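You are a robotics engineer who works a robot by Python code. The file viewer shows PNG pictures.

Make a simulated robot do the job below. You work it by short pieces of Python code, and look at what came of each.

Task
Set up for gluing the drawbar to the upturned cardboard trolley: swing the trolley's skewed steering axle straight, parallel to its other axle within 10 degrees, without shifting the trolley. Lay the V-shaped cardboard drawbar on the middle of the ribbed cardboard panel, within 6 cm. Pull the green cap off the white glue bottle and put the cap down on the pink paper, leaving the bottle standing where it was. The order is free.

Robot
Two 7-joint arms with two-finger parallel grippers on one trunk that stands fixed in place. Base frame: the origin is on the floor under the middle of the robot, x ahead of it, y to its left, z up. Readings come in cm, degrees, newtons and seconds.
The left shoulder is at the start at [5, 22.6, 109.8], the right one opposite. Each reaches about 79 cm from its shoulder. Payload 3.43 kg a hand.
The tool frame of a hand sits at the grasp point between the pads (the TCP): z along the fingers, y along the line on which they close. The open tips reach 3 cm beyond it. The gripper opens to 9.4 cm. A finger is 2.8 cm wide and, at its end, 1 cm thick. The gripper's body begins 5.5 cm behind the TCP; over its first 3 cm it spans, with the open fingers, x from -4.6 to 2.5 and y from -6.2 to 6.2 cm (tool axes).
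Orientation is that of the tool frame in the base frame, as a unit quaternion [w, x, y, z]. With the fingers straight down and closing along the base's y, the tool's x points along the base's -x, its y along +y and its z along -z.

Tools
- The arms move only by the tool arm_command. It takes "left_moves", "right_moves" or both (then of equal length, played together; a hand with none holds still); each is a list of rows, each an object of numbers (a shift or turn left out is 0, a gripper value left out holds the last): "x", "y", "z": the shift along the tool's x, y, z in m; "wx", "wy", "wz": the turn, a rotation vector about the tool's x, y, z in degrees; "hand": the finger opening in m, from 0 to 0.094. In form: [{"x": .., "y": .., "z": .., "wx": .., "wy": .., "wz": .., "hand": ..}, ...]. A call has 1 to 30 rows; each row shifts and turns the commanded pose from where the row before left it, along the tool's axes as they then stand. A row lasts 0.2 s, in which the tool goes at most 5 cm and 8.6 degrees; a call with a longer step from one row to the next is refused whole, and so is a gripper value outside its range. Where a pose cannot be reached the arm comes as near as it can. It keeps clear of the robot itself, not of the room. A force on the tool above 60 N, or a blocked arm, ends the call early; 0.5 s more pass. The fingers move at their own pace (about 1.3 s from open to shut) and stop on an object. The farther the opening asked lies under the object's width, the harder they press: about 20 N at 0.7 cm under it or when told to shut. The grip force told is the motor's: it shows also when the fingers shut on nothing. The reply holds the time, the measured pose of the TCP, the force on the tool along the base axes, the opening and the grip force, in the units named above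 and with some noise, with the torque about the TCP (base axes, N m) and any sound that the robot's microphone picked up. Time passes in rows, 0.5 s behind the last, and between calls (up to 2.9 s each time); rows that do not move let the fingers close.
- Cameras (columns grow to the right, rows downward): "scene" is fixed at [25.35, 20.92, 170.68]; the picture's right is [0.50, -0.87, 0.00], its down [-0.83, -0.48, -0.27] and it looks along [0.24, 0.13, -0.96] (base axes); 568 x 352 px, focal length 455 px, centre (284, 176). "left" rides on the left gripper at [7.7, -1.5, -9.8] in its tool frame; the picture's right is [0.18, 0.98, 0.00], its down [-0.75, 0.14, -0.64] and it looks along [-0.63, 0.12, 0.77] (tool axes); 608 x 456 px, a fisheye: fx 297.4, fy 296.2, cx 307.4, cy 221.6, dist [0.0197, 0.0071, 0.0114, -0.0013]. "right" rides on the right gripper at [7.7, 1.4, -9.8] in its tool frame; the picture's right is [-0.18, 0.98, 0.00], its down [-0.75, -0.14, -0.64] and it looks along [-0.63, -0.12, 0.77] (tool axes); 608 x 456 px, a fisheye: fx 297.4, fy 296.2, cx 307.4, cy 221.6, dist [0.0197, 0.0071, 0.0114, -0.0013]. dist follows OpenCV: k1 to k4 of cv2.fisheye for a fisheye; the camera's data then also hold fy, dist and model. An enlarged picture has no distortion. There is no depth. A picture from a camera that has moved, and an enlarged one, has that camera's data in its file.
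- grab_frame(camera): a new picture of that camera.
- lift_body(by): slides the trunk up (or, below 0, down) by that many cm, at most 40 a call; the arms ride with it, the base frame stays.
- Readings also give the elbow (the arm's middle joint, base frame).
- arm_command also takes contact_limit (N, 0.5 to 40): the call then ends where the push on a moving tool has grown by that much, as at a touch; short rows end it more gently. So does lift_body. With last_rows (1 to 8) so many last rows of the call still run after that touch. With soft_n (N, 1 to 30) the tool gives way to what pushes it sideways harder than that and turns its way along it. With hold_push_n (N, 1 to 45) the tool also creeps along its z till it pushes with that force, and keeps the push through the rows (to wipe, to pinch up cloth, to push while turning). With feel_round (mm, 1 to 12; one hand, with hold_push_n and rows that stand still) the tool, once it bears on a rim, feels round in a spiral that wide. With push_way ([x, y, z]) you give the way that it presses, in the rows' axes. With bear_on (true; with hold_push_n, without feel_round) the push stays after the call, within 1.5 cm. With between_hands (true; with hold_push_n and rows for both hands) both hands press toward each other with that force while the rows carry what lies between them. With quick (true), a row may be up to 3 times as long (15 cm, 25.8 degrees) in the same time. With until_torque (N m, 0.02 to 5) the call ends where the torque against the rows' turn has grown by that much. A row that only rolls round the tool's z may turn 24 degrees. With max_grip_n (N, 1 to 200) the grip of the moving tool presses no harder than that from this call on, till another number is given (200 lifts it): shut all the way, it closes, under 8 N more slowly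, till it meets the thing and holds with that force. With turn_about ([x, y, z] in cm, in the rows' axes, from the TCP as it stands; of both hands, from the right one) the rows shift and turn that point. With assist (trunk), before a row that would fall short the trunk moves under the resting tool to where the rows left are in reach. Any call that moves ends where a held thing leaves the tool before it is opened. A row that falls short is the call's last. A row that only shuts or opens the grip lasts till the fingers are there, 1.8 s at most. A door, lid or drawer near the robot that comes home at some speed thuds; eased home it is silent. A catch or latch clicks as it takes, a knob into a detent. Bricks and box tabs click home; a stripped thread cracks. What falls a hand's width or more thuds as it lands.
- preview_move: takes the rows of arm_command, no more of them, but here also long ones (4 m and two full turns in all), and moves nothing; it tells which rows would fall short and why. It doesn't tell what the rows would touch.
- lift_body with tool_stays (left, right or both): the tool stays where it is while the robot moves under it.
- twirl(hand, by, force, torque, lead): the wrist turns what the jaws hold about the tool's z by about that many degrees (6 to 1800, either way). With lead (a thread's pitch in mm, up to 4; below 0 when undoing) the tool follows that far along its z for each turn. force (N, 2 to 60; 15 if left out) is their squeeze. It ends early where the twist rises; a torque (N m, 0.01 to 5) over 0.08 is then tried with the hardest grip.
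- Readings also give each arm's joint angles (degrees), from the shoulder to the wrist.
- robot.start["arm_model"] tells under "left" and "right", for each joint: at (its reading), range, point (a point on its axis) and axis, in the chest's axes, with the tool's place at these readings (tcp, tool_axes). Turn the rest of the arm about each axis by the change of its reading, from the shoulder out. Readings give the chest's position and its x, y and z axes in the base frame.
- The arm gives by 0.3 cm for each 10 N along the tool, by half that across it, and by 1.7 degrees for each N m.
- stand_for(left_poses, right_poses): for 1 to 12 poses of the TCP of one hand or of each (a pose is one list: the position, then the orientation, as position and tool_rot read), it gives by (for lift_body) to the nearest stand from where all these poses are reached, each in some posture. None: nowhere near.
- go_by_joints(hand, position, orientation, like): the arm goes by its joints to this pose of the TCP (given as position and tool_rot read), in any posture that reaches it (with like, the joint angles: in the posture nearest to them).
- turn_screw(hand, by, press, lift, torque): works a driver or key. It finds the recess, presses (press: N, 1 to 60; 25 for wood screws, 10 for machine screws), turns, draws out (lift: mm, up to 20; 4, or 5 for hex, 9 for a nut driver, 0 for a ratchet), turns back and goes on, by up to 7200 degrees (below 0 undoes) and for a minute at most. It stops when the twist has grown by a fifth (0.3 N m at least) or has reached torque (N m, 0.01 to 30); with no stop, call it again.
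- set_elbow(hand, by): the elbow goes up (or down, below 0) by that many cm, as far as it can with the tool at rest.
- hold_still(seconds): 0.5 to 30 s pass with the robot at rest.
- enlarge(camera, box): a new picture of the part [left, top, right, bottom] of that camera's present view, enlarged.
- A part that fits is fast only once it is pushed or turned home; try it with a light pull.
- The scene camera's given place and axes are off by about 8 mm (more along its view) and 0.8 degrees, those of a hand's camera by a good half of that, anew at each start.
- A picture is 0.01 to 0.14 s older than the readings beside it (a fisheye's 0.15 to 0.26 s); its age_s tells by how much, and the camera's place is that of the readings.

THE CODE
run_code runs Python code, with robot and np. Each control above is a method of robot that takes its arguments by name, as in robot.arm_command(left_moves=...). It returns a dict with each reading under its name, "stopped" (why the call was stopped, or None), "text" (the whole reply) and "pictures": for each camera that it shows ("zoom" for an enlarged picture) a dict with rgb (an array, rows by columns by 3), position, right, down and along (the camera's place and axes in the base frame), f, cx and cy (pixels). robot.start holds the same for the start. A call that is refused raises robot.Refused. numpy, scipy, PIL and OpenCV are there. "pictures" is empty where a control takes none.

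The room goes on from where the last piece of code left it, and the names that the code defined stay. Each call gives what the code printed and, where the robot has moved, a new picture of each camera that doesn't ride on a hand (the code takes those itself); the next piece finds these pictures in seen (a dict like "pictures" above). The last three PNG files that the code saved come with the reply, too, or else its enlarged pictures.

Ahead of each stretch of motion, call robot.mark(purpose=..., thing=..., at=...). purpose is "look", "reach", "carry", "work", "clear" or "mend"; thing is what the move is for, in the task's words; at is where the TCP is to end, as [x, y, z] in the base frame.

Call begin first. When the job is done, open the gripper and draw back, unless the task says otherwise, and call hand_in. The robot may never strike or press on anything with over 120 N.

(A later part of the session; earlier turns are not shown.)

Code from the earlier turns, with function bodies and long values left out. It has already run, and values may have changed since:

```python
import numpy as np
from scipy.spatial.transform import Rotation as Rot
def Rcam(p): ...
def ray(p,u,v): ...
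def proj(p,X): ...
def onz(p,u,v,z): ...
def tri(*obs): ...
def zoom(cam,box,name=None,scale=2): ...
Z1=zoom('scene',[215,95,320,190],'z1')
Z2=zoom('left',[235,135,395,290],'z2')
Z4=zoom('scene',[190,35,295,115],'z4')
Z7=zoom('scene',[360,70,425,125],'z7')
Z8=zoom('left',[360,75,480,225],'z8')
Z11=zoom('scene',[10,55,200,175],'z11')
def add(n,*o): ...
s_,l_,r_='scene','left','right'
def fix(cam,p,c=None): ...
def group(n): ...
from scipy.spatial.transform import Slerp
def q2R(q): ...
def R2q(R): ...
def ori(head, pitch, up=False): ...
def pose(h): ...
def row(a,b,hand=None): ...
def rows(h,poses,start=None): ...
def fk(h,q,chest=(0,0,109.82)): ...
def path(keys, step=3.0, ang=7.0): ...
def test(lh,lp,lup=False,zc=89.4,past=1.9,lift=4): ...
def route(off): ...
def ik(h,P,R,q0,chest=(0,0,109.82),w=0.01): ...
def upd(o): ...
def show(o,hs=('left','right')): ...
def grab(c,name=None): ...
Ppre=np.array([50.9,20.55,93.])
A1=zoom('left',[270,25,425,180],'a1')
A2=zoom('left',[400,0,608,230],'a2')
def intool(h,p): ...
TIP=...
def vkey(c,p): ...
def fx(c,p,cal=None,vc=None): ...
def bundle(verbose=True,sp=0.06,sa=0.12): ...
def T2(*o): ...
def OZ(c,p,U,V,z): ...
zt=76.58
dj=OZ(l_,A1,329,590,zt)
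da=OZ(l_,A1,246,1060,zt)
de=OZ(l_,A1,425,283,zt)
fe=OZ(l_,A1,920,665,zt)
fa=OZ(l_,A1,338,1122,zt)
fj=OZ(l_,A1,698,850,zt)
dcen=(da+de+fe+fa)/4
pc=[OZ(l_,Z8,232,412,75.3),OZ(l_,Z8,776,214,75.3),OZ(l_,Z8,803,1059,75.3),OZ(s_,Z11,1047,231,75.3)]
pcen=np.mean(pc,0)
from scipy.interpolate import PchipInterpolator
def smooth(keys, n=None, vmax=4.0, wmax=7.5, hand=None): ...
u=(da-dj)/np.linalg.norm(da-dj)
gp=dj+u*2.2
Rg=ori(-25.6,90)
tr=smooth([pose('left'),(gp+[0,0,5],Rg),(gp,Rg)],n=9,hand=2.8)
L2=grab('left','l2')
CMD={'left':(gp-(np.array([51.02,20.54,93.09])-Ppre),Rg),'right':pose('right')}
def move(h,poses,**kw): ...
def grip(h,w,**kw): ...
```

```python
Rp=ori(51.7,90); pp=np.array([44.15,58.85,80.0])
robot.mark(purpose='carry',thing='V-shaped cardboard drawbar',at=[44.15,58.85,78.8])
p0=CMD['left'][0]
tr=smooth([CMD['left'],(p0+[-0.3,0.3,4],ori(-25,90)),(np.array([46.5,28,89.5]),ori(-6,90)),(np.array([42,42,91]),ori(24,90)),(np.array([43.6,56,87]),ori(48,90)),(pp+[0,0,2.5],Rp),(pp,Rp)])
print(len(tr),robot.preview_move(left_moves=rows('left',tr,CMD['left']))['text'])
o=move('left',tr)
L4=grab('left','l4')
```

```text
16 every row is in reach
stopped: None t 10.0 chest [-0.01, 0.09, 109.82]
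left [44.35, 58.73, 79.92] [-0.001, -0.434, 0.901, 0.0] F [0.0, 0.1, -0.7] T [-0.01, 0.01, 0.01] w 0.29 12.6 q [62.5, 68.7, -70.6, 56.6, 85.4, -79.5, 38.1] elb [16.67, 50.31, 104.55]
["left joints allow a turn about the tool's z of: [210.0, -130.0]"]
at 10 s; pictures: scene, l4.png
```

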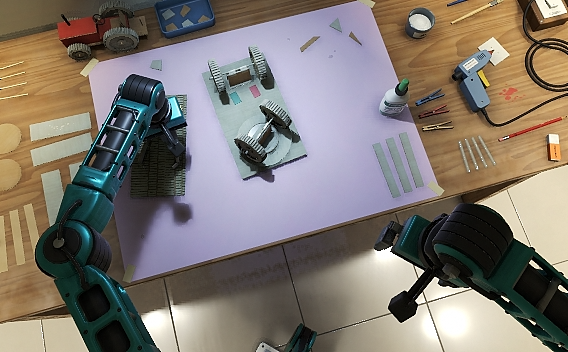

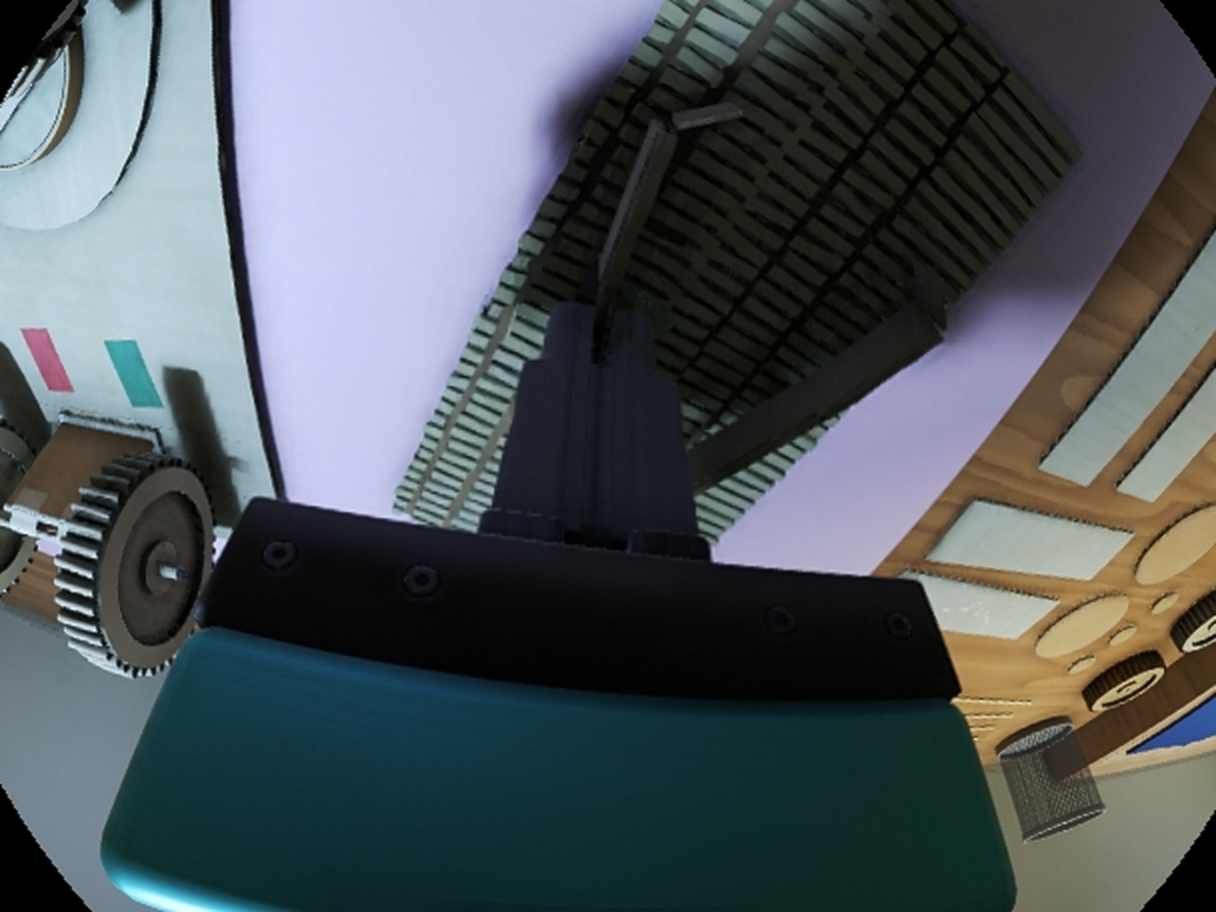

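```python
tr=[(pp-[0,0,dz],Rp) for dz in (0.4,0.7,0.9,1.05,1.2,1.35,1.5)]
o=move('left',tr,contact_limit=3)
L5=grab('left','l5')
B1=zoom('left',[0,20,150,230],'b1')
```

```text
stopped: stopped in row 7 (left hand): the force on the tool changed by as much as was asked; the commanded pose now lies on the row's line, as far along as the tool got t 11.8 chest [-0.03, 0.08, 109.81]
left [44.37, 58.7, 78.77] [0.001, -0.434, 0.901, 0.0] F [0.3, 0.2, 0.2] T [0.01, 0.0, 0.02] w 0.29 12.1 q [61.5, 67.8, -70.5, 55.4, 85.4, -78.2, 37.6] elb [16.79, 49.94, 104.03]
["left joints allow a turn about the tool's z of: [210.0, -130.0]", "stopped in row 7 (left hand): the force on the tool changed by as much as was asked; the commanded pose now lies on the row's line, as far along as the tool got"]
at 12 s; pictures: scene, l5.png, b1.png
```

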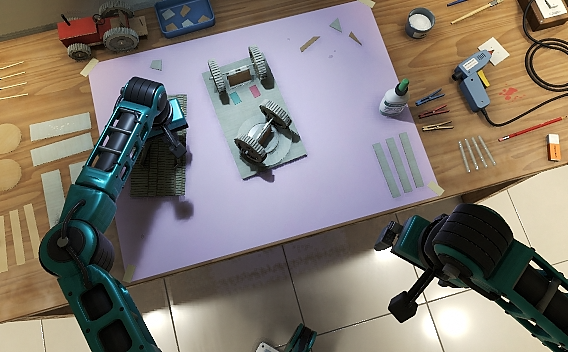

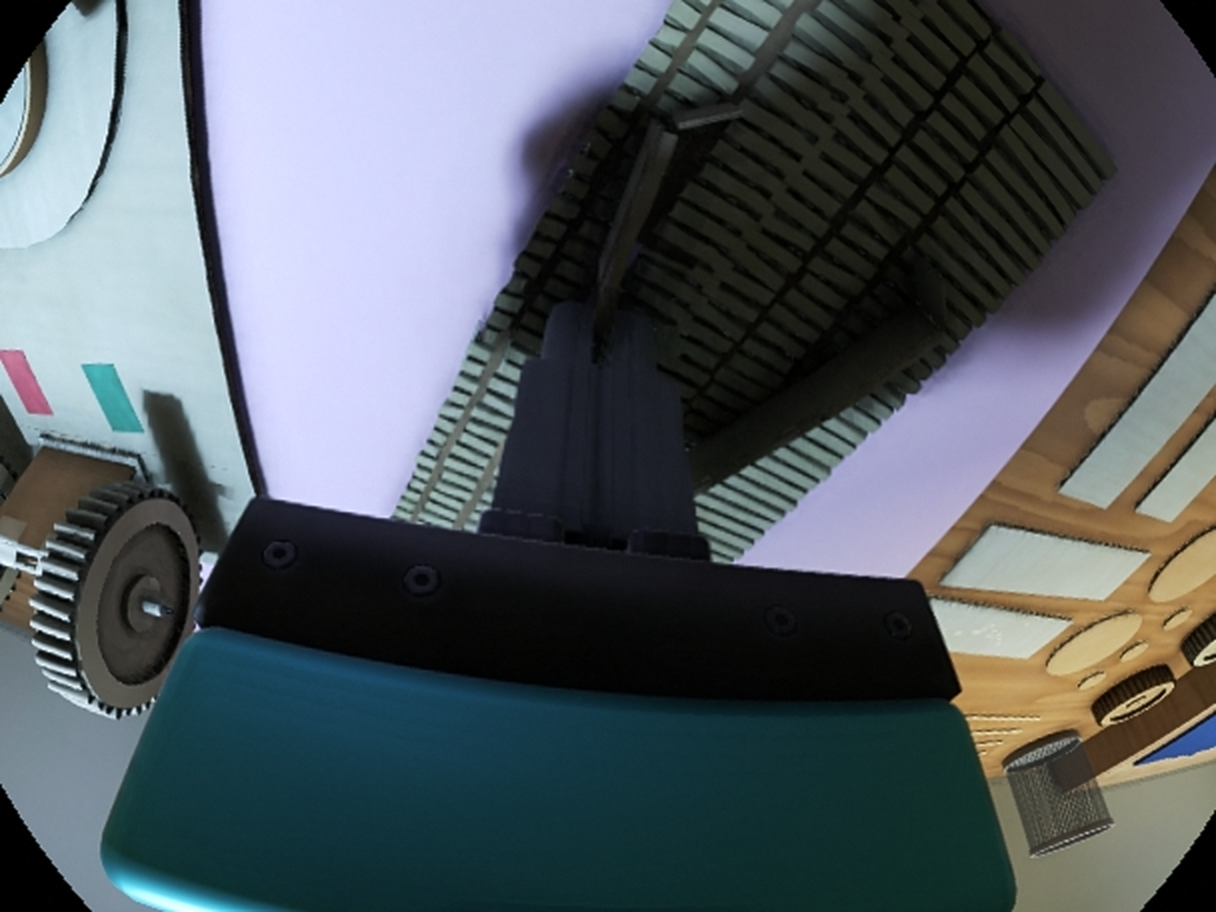

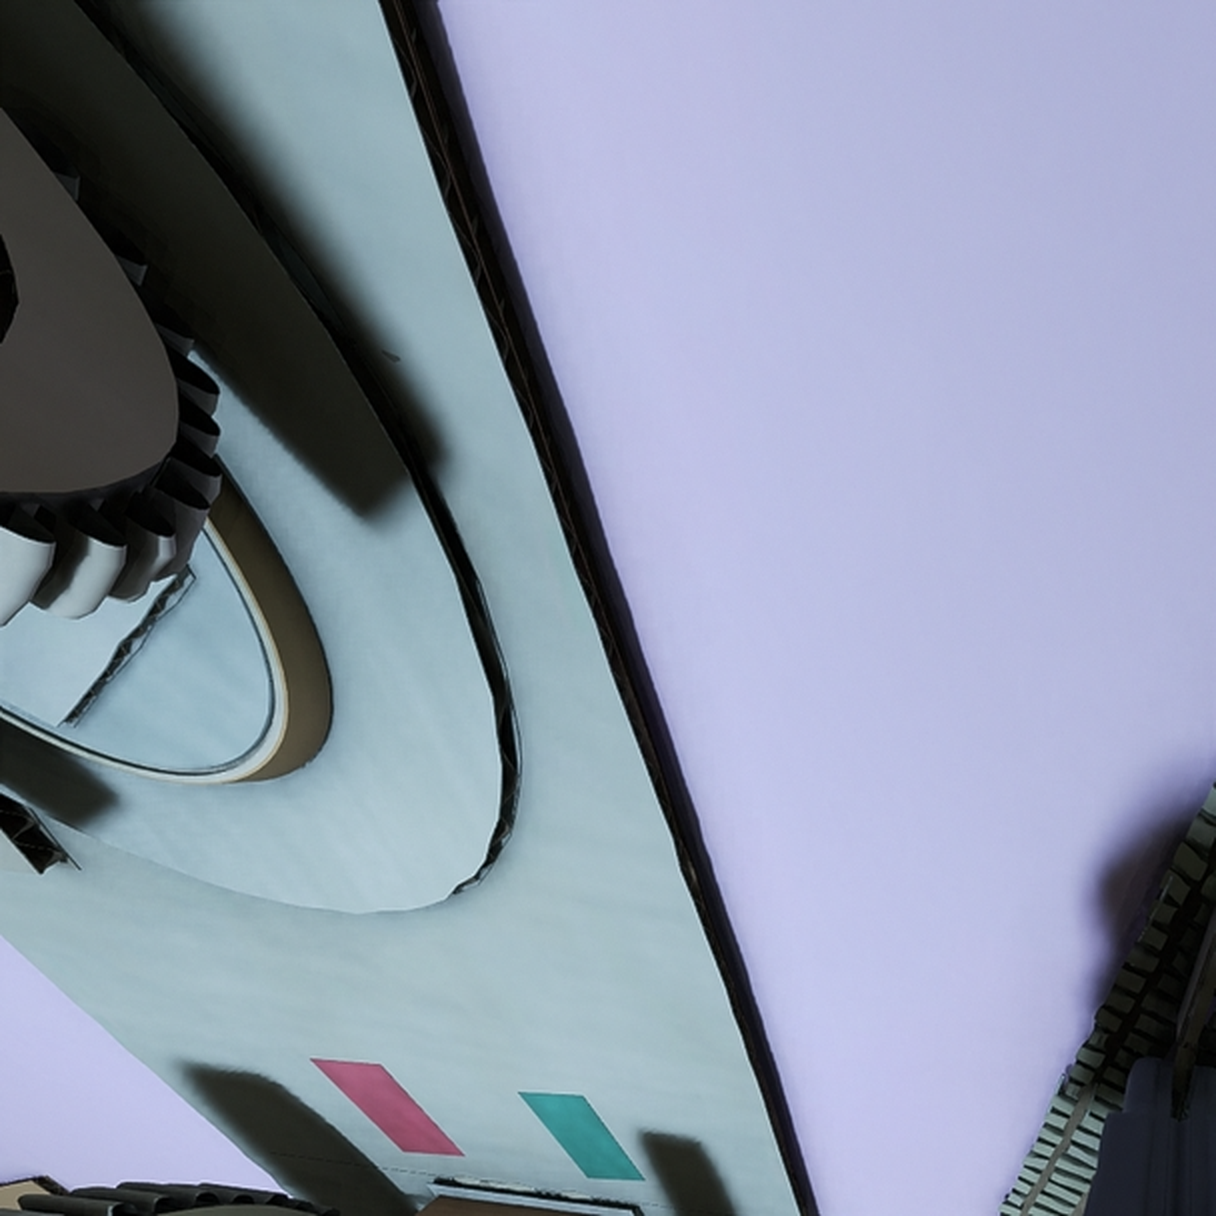

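```python
add('t_nr',(l_,B1,518,1092)); add('t_nl',(l_,B1,584,1096)); add('t_fl',(l_,B1,645,1180)); add('t_fr',(l_,B1,588,1177))
add('p_nr',(l_,B1,310,1059)); add('p_nl',(l_,B1,381,1065)); add('p_fl',(l_,B1,465,1156)); add('p_fr',(l_,B1,403,1152))
add('sB2',(l_,L5,993,523)); add('sB1',(l_,L5,941,584)); add('sB3',(l_,L5,1149,552)); add('sB4',(l_,L5,1104,599))
PT=bundle()
def circ(P):
    P=np.array(P)[:,:2]; A=np.c_[2*P,np.ones(len(P))]; s=np.linalg.lstsq(A,(P**2).sum(1),rcond=None)[0]; r=np.sqrt(s[2]+s[0]**2+s[1]**2)
    return s[:2],round(r,2),round(np.std(np.linalg.norm(P-s[:2],axis=1)),2)
for z in (75.8,76.1,76.4):
    print('big',z,circ([OZ(s_,Z1,U,V,z) for U,V in[(520,141),(430,175),(381,213),(352,265),(748,330),(740,385),(700,455),(650,497),(590,523)]]),
      circ([OZ(l_,Z2,U,V,z) for U,V in[(400,333),(320,390),(280,480),(287,580),(330,645),(748,520),(735,590),(680,660),(715,415)]]))
for z in (76.6,76.9,77.2):
    print('small',z,circ([OZ(s_,Z1,U,V,z) for U,V in[(530,205),(470,228),(425,282),(640,272),(653,325),(635,380),(600,412),(560,430)]]),
      circ([OZ(l_,B1,U,V,z) for U,V in[(215,515),(262,605),(288,700),(270,755),(220,782),(120,772),(10,725)]]))
print('card top ends',T2((s_,Z1,594,218),(l_,A2,512,1003)))
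a,b=PT['ax_loop'],PT['ax_far']; print('steer',np.degrees(np.arctan2(*(b-a)[[1,0]])))
a,b=PT['rax_loop'],PT['rax_r']; print('rear',np.degrees(np.arctan2(*(b-a)[[1,0]])))
a,b=PT['T_nl']+PT['T_fl'],PT['T_nr']+PT['T_fr']; print('deck',np.degrees(np.arctan2(*(b-a)[[1,0]])))
for U,V in[(385,349),(669,253)]: print(OZ(s_,Z4,U,V,81.0))
for U,V in[(610,167),(478,336),(415,425)]: print(OZ(s_,Z1,U,V,81.0))
```

```text
rms 0.7137802522804535 {'scene': array([ 0.15, -0.13, -1.63,  0.08, -0.78, -0.14]), 'left': array([ 0.64,  0.09, -0.73,  0.35, -0.05,  0.42]), 'right': array([ 0.2 ,  0.07,  0.41, -0.23,  0.08, -0.39])} z [76.12 75.18 75.44  1.4   0.15  3.02] sd [0.14 0.15 0.14 0.01 0.04 0.05]
{('left', np.float64(22.3), np.float64(35.3), np.float64(120.9)): array([-0.07, -0.01, -0.04, -0.05,  0.01, -0.08]), ('left', np.float64(43.4), np.float64(22.5), np.float64(102.8)): array([ 0.1 , -0.14, -0.12, -0.08,  0.07,  0.4 ]), ('right', np.float64(32.7), np.float64(7.7), np.float64(116.5)): array([-0.04, -0.  ,  0.05, -0.03,  0.05,  0.03]), ('left', np.float64(44.1), np.float64(22.7), np.float64(88.2)): array([ 0.01,  0.07, -0.01,  0.09, -0.03, -0.06]), ('left', np.float64(40.6), np.float64(51.8), np.float64(88.8)): array([-0.1 ,  0.  ,  0.05, -0.03,  0.05, -0.12])}
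T_nl [44.18 40.59 75.86] [0.09, 0.05, 0.04, 0.02]
T_nr [56.37 30.96 75.95] [0.04, 0.01, 0.04, 0.04, 0.04, 0.05, 0.06]
T_fl [61.38 61.87 76.08] [0.04, 0.04]
T_fr [73.23 52.22 76.09] [0.01, 0.03, 0.03]
pan_fl [49.2  72.4  75.36] [0.01, 0.01]
pan_fr [55.16 62.3  75.38] [0.08, 0.08]
ax_loop [47.94 41.64 81.24] [0.06, 0.02, 0.02, 0.05]
ax_far [58.13 40.71 81.34] [0.06, 0.08, 0.07, 0.13]
rax_loop [59.12 57.57 81.23] [0.03, 0.01, 0.01, 0.01]
rax_r [67.14 50.78 81.38] [0.0, 0.0]
d_farend [52.67 29.73 76.73] [0.01, 0.01, 0.02, 0.0]
d_farj [54.44 26.35 76.82] [0.02, 0.01, 0.02]
d_nearj [49.43 21.85 76.88] [0.02, 0.01, 0.0, 0.01]
d_tab [46.33 25.42 76.73] [0.02, 0.01, 0.03, 0.02]
b_lowtop [73.43 21.41 77.2 ] [0.01, 0.07, 0.01, 0.06]
b_lowbot [73.39 21.39 76.47] [0.03, 0.06, 0.02, 0.05]
b_top [73.45 21.41 82.13] [0.03, 0.03]
d_ring [57.28 18.74 76.22] [0.05, 0.04, 0.01, 0.02]
big 75.8 (array([54.44, 40.99]), np.float64(6.23), np.float64(0.04)) (array([54.89, 40.95]), np.float64(6.34), np.float64(0.1))
big 76.1 (array([54.35, 40.93]), np.float64(6.21), np.float64(0.04)) (array([54.67, 40.92]), np.float64(6.3), np.float64(0.1))
big 76.4 (array([54.26, 40.86]), np.float64(6.19), np.float64(0.04)) (array([54.45, 40.89]), np.float64(6.26), np.float64(0.1))
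small 76.6 (array([54.42, 41.21]), np.float64(3.58), np.float64(0.05)) (array([54.85, 40.38]), np.float64(4.01), np.float64(0.02))
small 76.9 (array([54.33, 41.15]), np.float64(3.57), np.float64(0.05)) (array([54.5 , 40.65]), np.float64(3.92), np.float64(0.02))
small 77.2 (array([54.24, 41.08]), np.float64(3.55), np.float64(0.05)) (array([54.15, 40.92]), np.float64(3.82), np.float64(0.02))
card top ends (array([56.72, 40.43, 80.64]), [0.02, 0.02])
steer -5.236387752133083
rear -40.24911877408543
deck -38.7148517056162
[61.43 55.74 81.  ]
[67.32 50.91 81.  ]
[58.22 40.73 81.  ]
[51.81 41.42 81.  ]
[48.6  41.61 81.  ]
at 12 s; pictures: none, as the robot has not moved
```

```python
robot.mark(purpose='clear',thing='V-shaped cardboard drawbar',at=[44.4,58.7,84.0])
o=grip('left',2.6)
piv=np.array([54.3,41.03,0]); Ra=ori(-5.2,90); p0=CMD['left'][0]
robot.mark(purpose='reach',thing="trolley's steering axle",at=[54.3,41.03,82.0])
tr=smooth([CMD['left'],(p0+[0,0,4],ori(50,90)),(np.array([46.5,54,90.5]),ori(34,90)),(np.array([52.5,44,92]),ori(4,90)),(piv+[0,0,90.5],Ra)],hand=3.4)
tr=[(p,R,2.6 if i<3 else 3.4) for i,(p,R,_) in enumerate(tr)]
print(len(tr),robot.preview_move(left_moves=rows('left',tr,CMD['left']))['text'])
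o=move('left',tr)
L6=grab('left','l6')
C1=zoom('left',[220,50,400,230],'c1')
```

```text
stopped: None t 12.6 chest [-0.03, 0.08, 109.82]
left [44.37, 58.7, 78.77] [0.001, -0.434, 0.901, 0.0] F [-0.5, -1.1, -0.3] T [0.02, -0.01, 0.0] w 2.63 0.1 q [61.5, 67.8, -70.5, 55.4, 85.4, -78.2, 37.6] elb [16.79, 49.94, 104.03]
["left joints allow a turn about the tool's z of: [210.0, -130.0]"]
11 every row is in reach
stopped: None t 15.3 chest [0.12, 0.07, 109.69]
left [54.36, 41.11, 90.65] [-0.001, 0.044, 0.999, -0.001] F [-0.5, 0.7, 0.3] T [-0.05, 0.01, 0.0] w 3.4 0.0 q [78.7, 50.8, -69.7, 63.9, 78.7, -97.2, 6.0] elb [25.45, 44.82, 106.13]
["left joints allow a turn about the tool's z of: [170.0, -170.0]"]
at 15 s; pictures: scene, l6.png, c1.png
```

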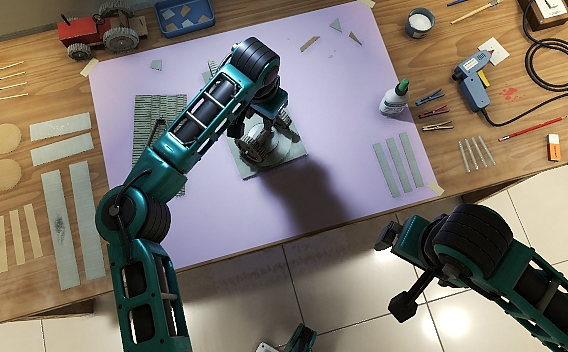

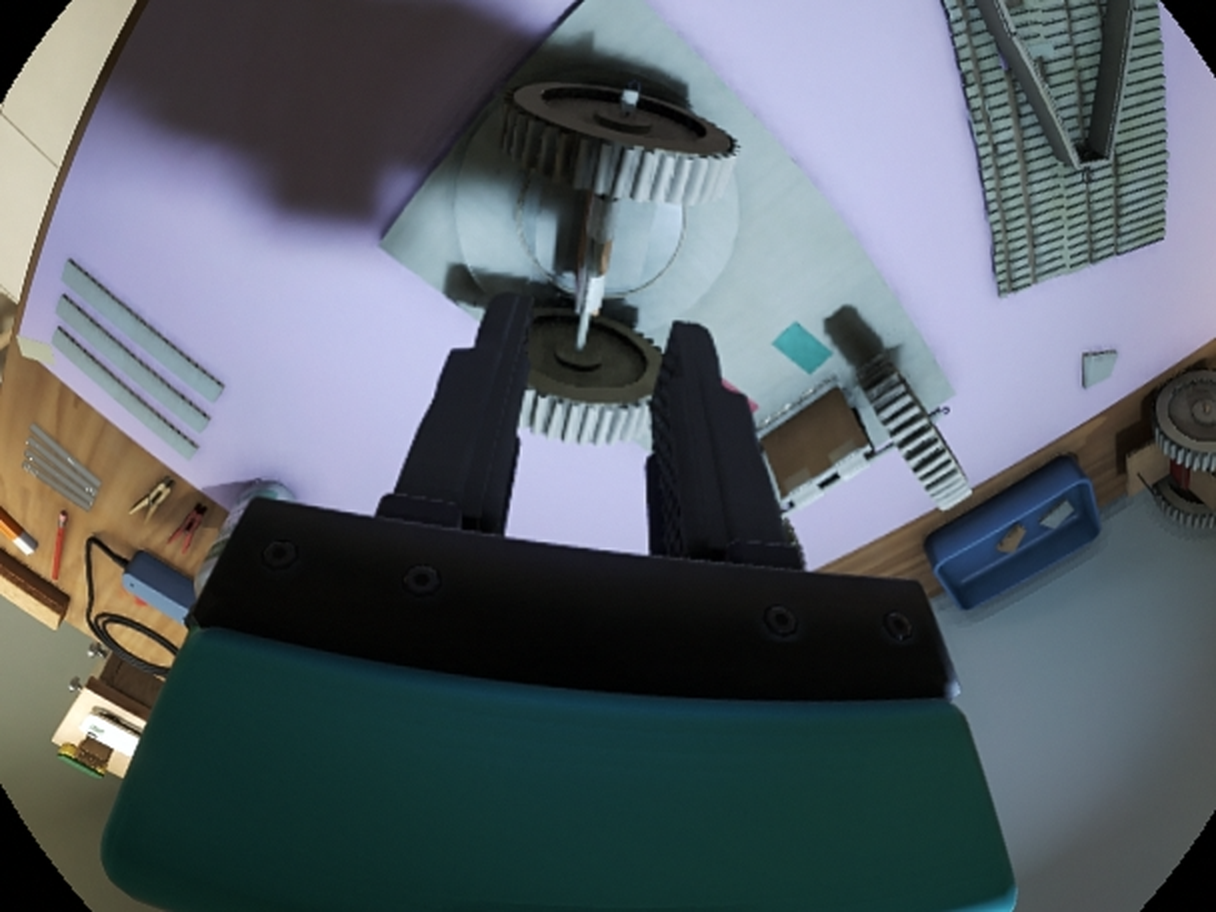

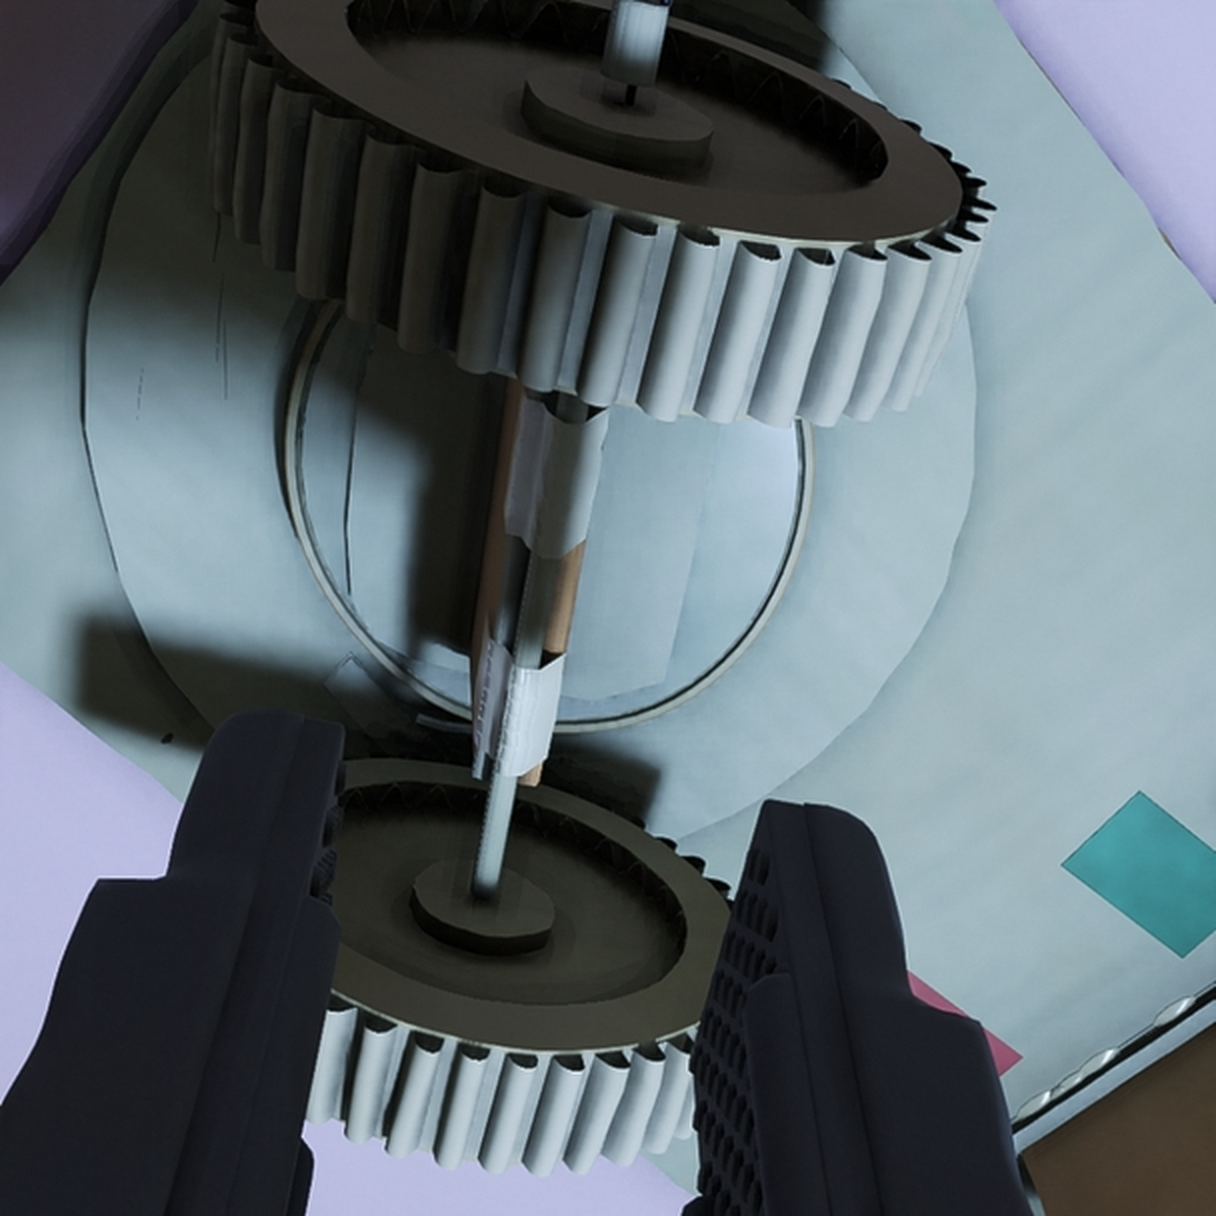

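```python
add('t_nl',(l_,C1,1140,791)); add('t_nr',(l_,C1,1060,865)); add('t_fr',(l_,C1,1183,958)); add('p_fl',(l_,C1,1023,1058))
add('T_nr',(l_,L6,381,246)); add('T_fl',(l_,L6,955,399)); add('rax_loop',(l_,L6,948,410)); add('s1fl',(l_,L6,225,389)); add('s3fr',(l_,L6,188,459)); add('s1nr',(l_,L6,62,278))
TIP+=[(l_,intool(l_,C1),344/2,722/2,1,-1,3.4),(l_,intool(l_,C1),764/2,800/2,1,1,3.4)]
PT=bundle()
za=PT['ax_far'][2]-0.03
for U,V in[(485,893),(500,790),(533,640),(545,565),(570,405),(631,100)]: print('axle',OZ(l_,C1,U,V,za))
for U,V in[(474,775),(540,785),(515,385),(607,412)]: print('card',OZ(l_,C1,U,V,za-0.5))
for z in (76.1,76.4,76.7): print('big',z,circ([OZ(l_,C1,U,V,z) for U,V in[(120,190),(88,320),(88,440),(118,570),(175,690),(690,835),(800,775),(870,710),(945,580),(974,460),(968,320)]]))
for z in (77,77.3,77.6): print('small',z,circ([OZ(l_,C1,U,V,z) for U,V in[(320,320),(291,420),(305,540),(365,650),(430,703),(600,728),(700,690),(770,610),(808,480)]]))
```

```text
rms 0.7522541936515518 {'scene': array([ 0.17, -0.2 , -1.6 ,  0.1 , -0.77, -0.13]), 'left': array([ 0.64,  0.1 , -0.63,  0.28, -0.05,  0.44]), 'right': array([ 0.2 ,  0.06,  0.5 , -0.24,  0.07, -0.39])} z [76.01 75.06 75.32  1.39  0.12  3.01] sd [0.12 0.13 0.12 0.01 0.02 0.05]
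{('left', np.float64(22.3), np.float64(35.3), np.float64(120.9)): array([-0.06, -0.01, -0.04, -0.02, -0.  , -0.09]), ('left', np.float64(43.4), np.float64(22.5), np.float64(102.8)): array([ 0.11, -0.15, -0.12, -0.05,  0.06,  0.41]), ('right', np.float64(32.7), np.float64(7.7), np.float64(116.5)): array([-0.05, -0.  ,  0.05, -0.03,  0.05,  0.03]), ('left', np.float64(44.1), np.float64(22.7), np.float64(88.2)): array([ 0.02,  0.06, -0.  ,  0.07, -0.04, -0.05]), ('left', np.float64(40.6), np.float64(51.8), np.float64(88.8)): array([-0.12, -0.01,  0.07, -0.04,  0.06, -0.15]), ('left', np.float64(46.5), np.float64(40.5), np.float64(100.4)): array([-0.02,  0.02, -0.03, -0.06, -0.  ,  0.04])}
T_nl [44.23 40.61 75.76] [0.09, 0.05, 0.04, 0.01]
T_nr [56.46 31.   75.79] [0.06, 0.02, 0.04, 0.05, 0.05, 0.04, 0.05, 0.04]
T_fl [61.46 61.89 76.02] [0.11, 0.04, 0.13]
T_fr [73.3  52.26 75.97] [0.01, 0.04, 0.04]
pan_fl [49.26 72.46 75.23] [0.01, 0.01]
pan_fr [55.22 62.34 75.28] [0.08, 0.08]
ax_loop [48.   41.66 81.13] [0.06, 0.02, 0.02, 0.06]
ax_far [58.19 40.73 81.22] [0.06, 0.08, 0.07, 0.13]
rax_loop [59.17 57.61 81.12] [0.02, 0.01, 0.03, 0.02, 0.05]
rax_r [67.22 50.82 81.26] [0.0, 0.0]
d_farend [52.73 29.75 76.61] [0.01, 0.01, 0.03, 0.0]
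d_farj [54.5  26.36 76.7 ] [0.02, 0.01, 0.02]
d_nearj [49.48 21.86 76.78] [0.02, 0.01, 0.01, 0.02]
d_tab [46.39 25.43 76.62] [0.02, 0.01, 0.03, 0.02]
b_lowtop [73.52 21.42 77.07] [0.01, 0.06, 0.01, 0.06]
b_lowbot [73.48 21.4  76.34] [0.03, 0.06, 0.02, 0.05]
b_top [73.53 21.42 82.02] [0.03, 0.03]
d_ring [57.34 18.75 76.11] [0.06, 0.04, 0.01, 0.02]
axle [58.19 40.79 81.19]
axle [56.67 40.88 81.19]
axle [54.67 41.13 81.19]
axle [53.76 41.19 81.19]
axle [51.98 41.31 81.19]
axle [49.07 41.63 81.19]
card [56.76 40.53 80.69]
card [56.81 41.38 80.69]
card [51.98 40.69 80.69]
card [52.15 41.73 80.69]
big 76.1 (array([54.5 , 40.89]), np.float64(6.2), np.float64(0.05))
big 76.4 (array([54.4 , 40.89]), np.float64(6.12), np.float64(0.05))
big 76.7 (array([54.3, 40.9]), np.float64(6.05), np.float64(0.05))
small 77 (array([54.35, 41.19]), np.float64(3.54), np.float64(0.04))
small 77.3 (array([54.25, 41.19]), np.float64(3.5), np.float64(0.04))
small 77.6 (array([54.15, 41.19]), np.float64(3.45), np.float64(0.04))
at 15 s; pictures: none, as the robot has not moved
```

```python
off=pose('left')[0]-CMD['left'][0]; print(off)
piv=np.array([54.36,41.06,82.15]); Ra=ori(-5.0,90)
robot.mark(purpose='reach',thing="trolley's steering axle",at=list(map(float,piv)))
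tr=smooth([CMD['left'],(piv-[0.03,0.04,0.05],Ra)],n=6,hand=3.4)
o=move('left',tr)
if not o['stopped']: o=grip('left',0.0,max_grip_n=15)
L7=grab('left','l7')
```

```text
[0.06 0.08 0.15]
stopped: None t 16.8 chest [0.14, 0.07, 109.69]
left [54.24, 41.24, 82.1] [-0.001, 0.044, 0.999, -0.001] F [0.7, 0.7, -0.4] T [0.05, 0.0, 0.02] w 3.4 0.1 q [69.7, 49.4, -70.1, 61.3, 76.8, -87.5, 4.9] elb [25.31, 44.3, 102.95]
["left joints allow a turn about the tool's z of: [170.0, -170.0]"]
stopped: None t 18.5 chest [0.13, 0.06, 109.69]
left [54.24, 41.22, 82.12] [-0.001, 0.044, 0.999, -0.001] F [0.2, 0.8, 0.9] T [0.04, -0.02, -0.02] w 0.96 13.4 q [69.7, 49.5, -70.1, 61.4, 76.8, -87.4, 4.9] elb [25.31, 44.3, 102.95]
["left joints allow a turn about the tool's z of: [170.0, -170.0]"]
at 19 s; pictures: scene, l7.png
```

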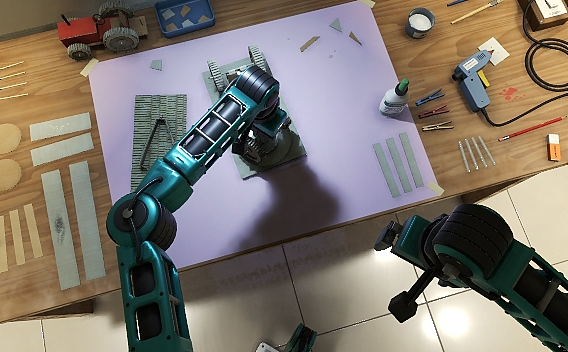

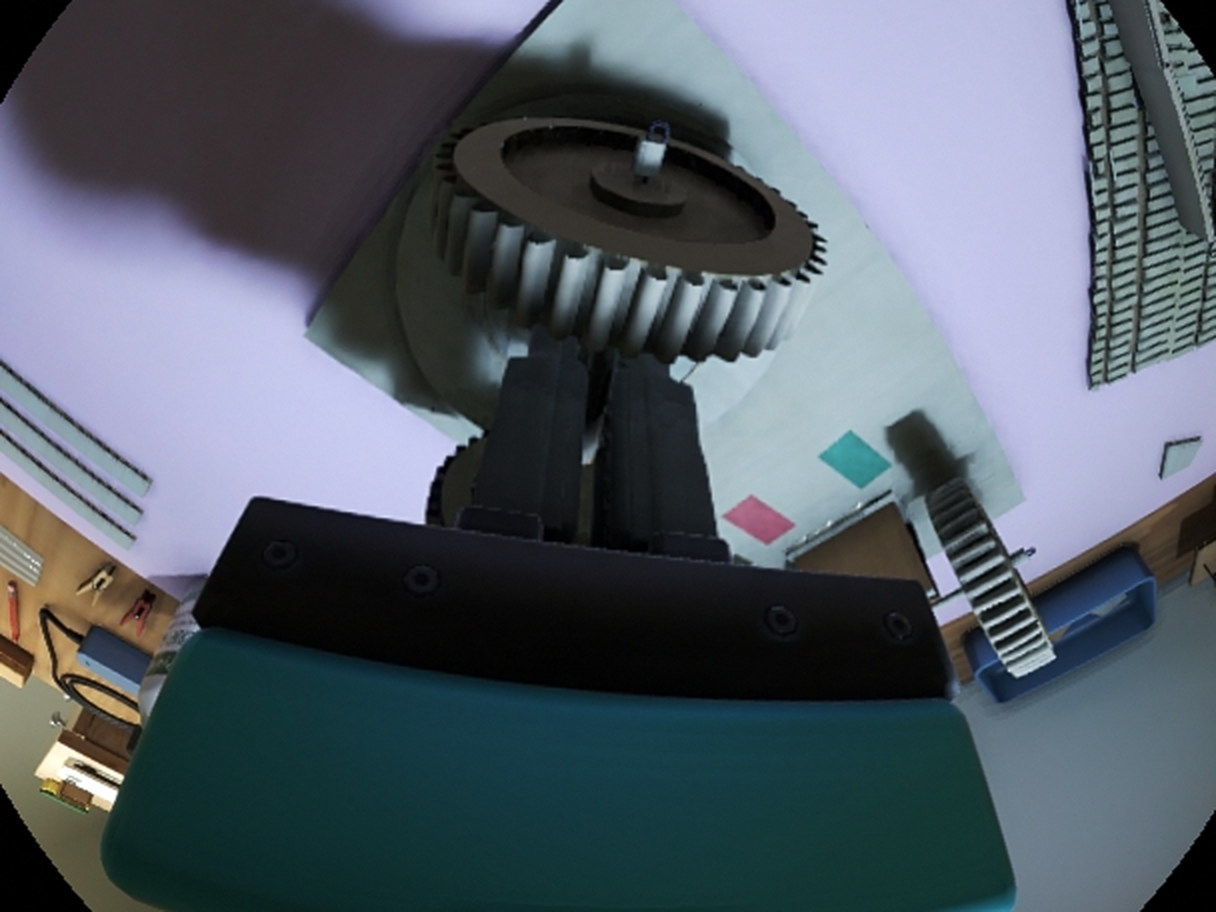

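```python
robot.mark(purpose='work',thing="trolley's steering axle",at=[54.24,41.22,82.1])
o=upd(robot.arm_command(left_moves=[{},{},{'wz':2.0},{'wz':4.5},{'wz':5.0}],hold_push_n=5)); show(o,('left',)); CMD['left']=pose('left')
D1=zoom('scene',[215,95,320,190],'d1'); L8=grab('left','l8')
```

```text
stopped: None t 20.0 chest [0.08, 0.03, 109.69]
left [54.23, 41.23, 82.12] [-0.001, 0.143, 0.99, -0.002] F [-1.8, 1.3, 5.8] T [0.01, 0.08, -0.01] w 0.95 12.7 q [69.7, 49.4, -70.1, 61.2, 76.8, -87.4, -6.6] elb [25.37, 44.49, 103.02]
["left joints allow a turn about the tool's z of: [160.0, -180.0]"]
at 20 s; pictures: scene, d1.png, l8.png
```

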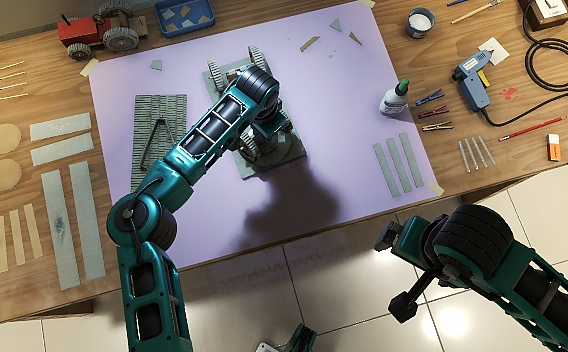

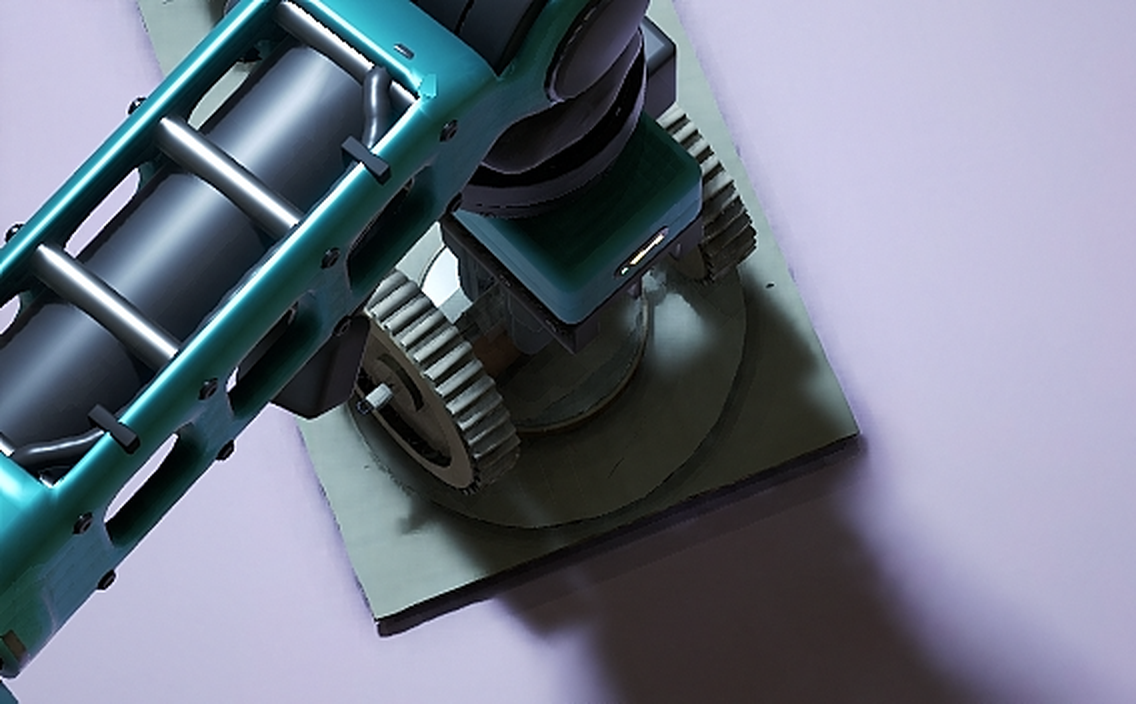

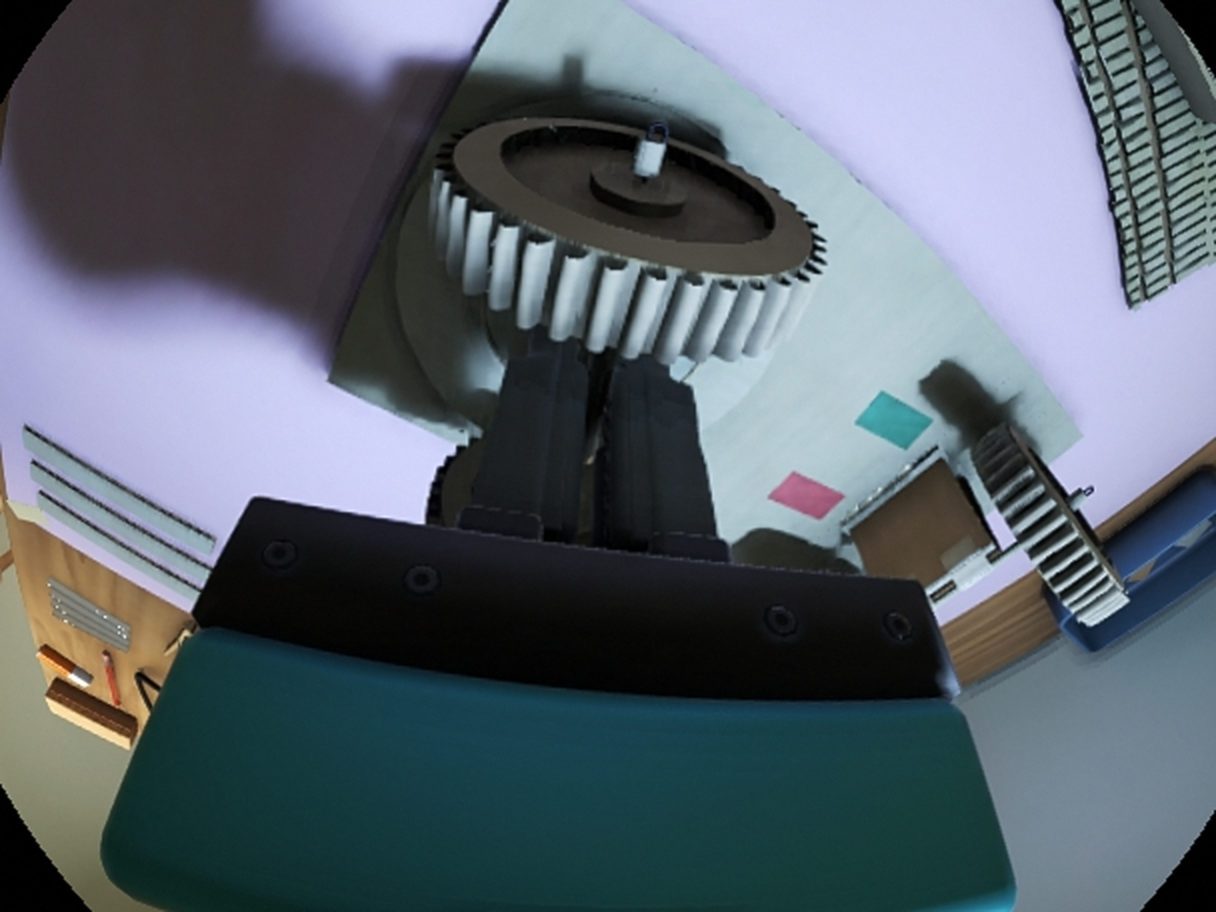

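```python
o=upd(robot.arm_command(left_moves=[{'wz':3.0},{'wz':5.5},{'wz':6.0},{'wz':5.5},{'wz':2.9}],hold_push_n=5)); show(o,('left',)); CMD['left']=pose('left')
D2=zoom('scene',[190,35,320,190],'d2'); L9=grab('left','l9')
print('heading',np.degrees(np.arctan2(*(-pose('left')[1][:,0])[[1,0]])))
```

```text
stopped: None t 22.0 chest [0.09, 0.03, 109.69]
left [54.21, 41.25, 82.12] [-0.001, 0.337, 0.941, -0.001] F [-0.5, 0.5, 4.4] T [-0.01, 0.03, -0.01] w 0.95 12.9 q [69.7, 49.4, -70.3, 61.3, 76.8, -87.4, -29.4] elb [25.13, 44.29, 102.97]
["left joints allow a turn about the tool's z of: [140.0, -200.0]"]
heading -39.407991795580116
at 22 s; pictures: scene, d2.png, l9.png
```

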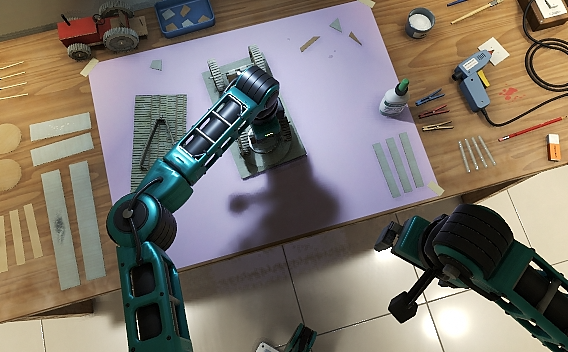

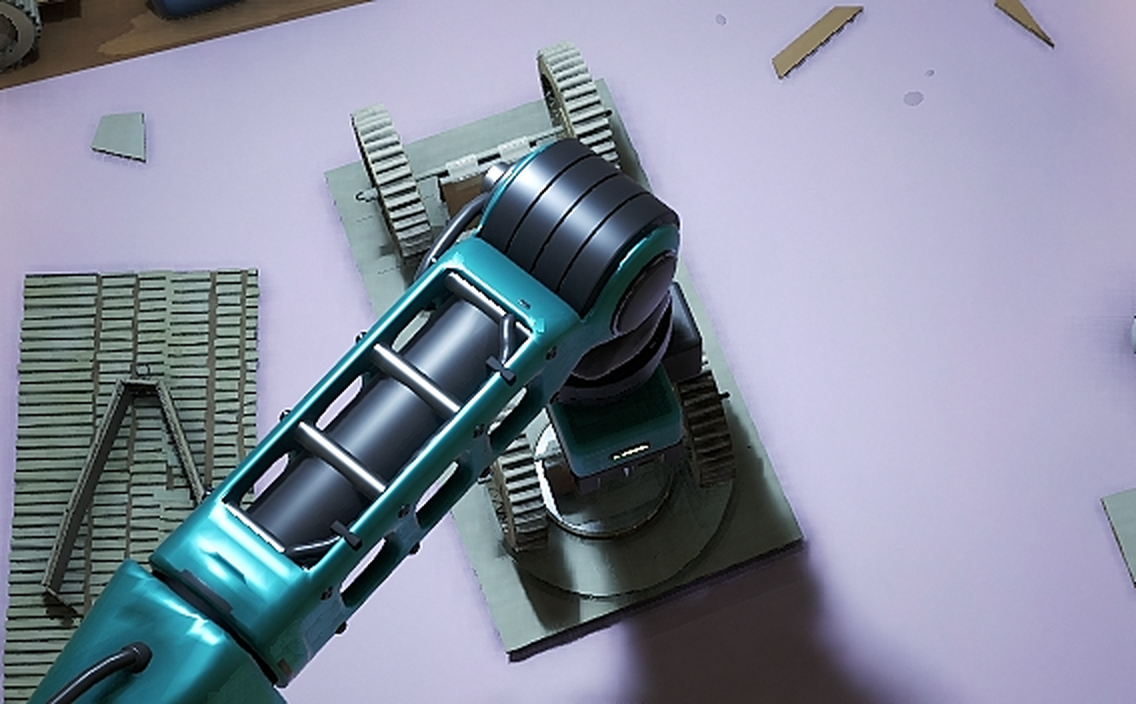

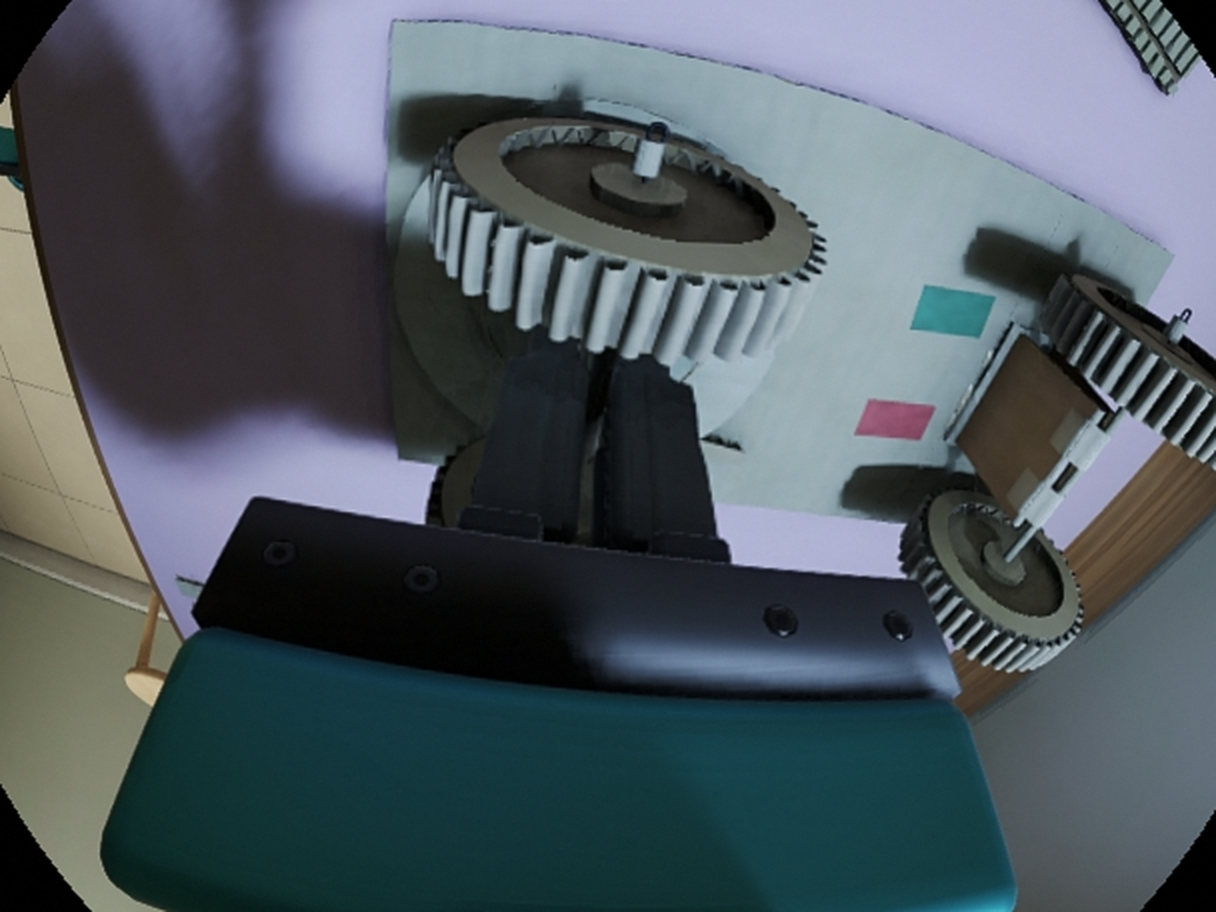

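```python
for z in (88.5,89,89.5,90): print(z,OZ(s_,Z7,742,141,z))
p0,R0=CMD['left']
Rc=ori(-10,50); f=Rc[:,2]
gcap=np.array([75.25,19.65,87.7])+0.6*np.array([np.cos(np.radians(-10)),np.sin(np.radians(-10)),0])-3*f; pre=gcap-6*f; print(gcap,pre)
tr=smooth([CMD['left'],(p0+[0,0,5],R0),(p0+[0.6,-0.7,9.5],ori(-38,88)),(np.array([62,30,95.5]),ori(-24,69)),(pre,Rc)],hand=3.4)
print(len(tr),robot.preview_move(left_moves=rows('left',tr+[(gcap,Rc),(gcap+[0,0,5],Rc)],CMD['left']))['text'])
for t in tr: print(t[0])
```

```text
88.5 [75.94 19.59 88.5 ]
89 [75.63 19.6  89.  ]
89.5 [75.33 19.6  89.5 ]
90 [75.03 19.61 90.  ]
[73.94 19.88 90.  ] [70.14 20.55 94.59]
11 every row is in reach
[54.21 41.25 83.45]
[54.21 41.25 86.07]
[54.49 40.92 90.28]
[55.46 39.64 92.67]
[57.45 36.63 94.22]
[59.97 32.83 95.22]
[62.43 29.44 95.5 ]
[64.86 26.43 95.45]
[67.44 23.47 95.21]
[69.23 21.52 94.85]
[70.14 20.55 94.59]
at 22 s; pictures: scene
```

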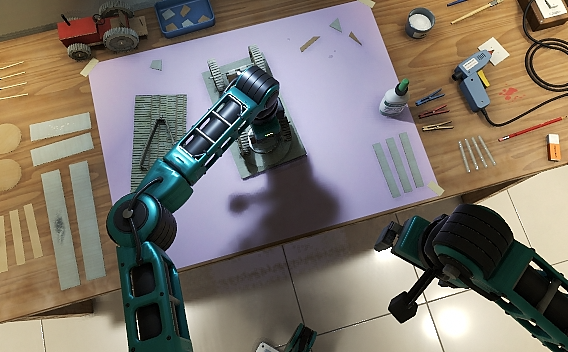

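```python
robot.mark(purpose='clear',thing="trolley's steering axle",at=[54.5,40.9,90.3])
o=grip('left',3.4)
robot.mark(purpose='reach',thing='green cap',at=list(map(float,gcap)))
o=move('left',tr)
L10=grab('left','l10'); E1=zoom('left',[230,120,400,290],'e1')
```

```text
stopped: None t 23.2 chest [0.13, 0.06, 109.69]
left [54.2, 41.25, 82.12] [-0.001, 0.336, 0.942, -0.002] F [-0.1, 0.7, -0.4] T [0.03, -0.01, 0.02] w 3.35 0.0 q [69.7, 49.5, -70.3, 61.5, 76.8, -87.5, -29.3] elb [25.13, 44.29, 102.97]
["left joints allow a turn about the tool's z of: [140.0, -200.0]"]
stopped: None t 26.0 chest [0.04, 0.03, 110.06]
left [70.24, 20.44, 94.49] [0.343, 0.082, 0.935, -0.031] F [0.4, -0.1, 0.8] T [0.02, 0.01, -0.01] w 3.35 0.2 q [76.1, 28.2, -64.6, 62.5, 56.1, -62.6, 22.0] elb [31.95, 35.28, 104.11]
["left joints allow a turn about the tool's z of: [200.0, -200.0]"]
at 26 s; pictures: scene, l10.png, e1.png
```

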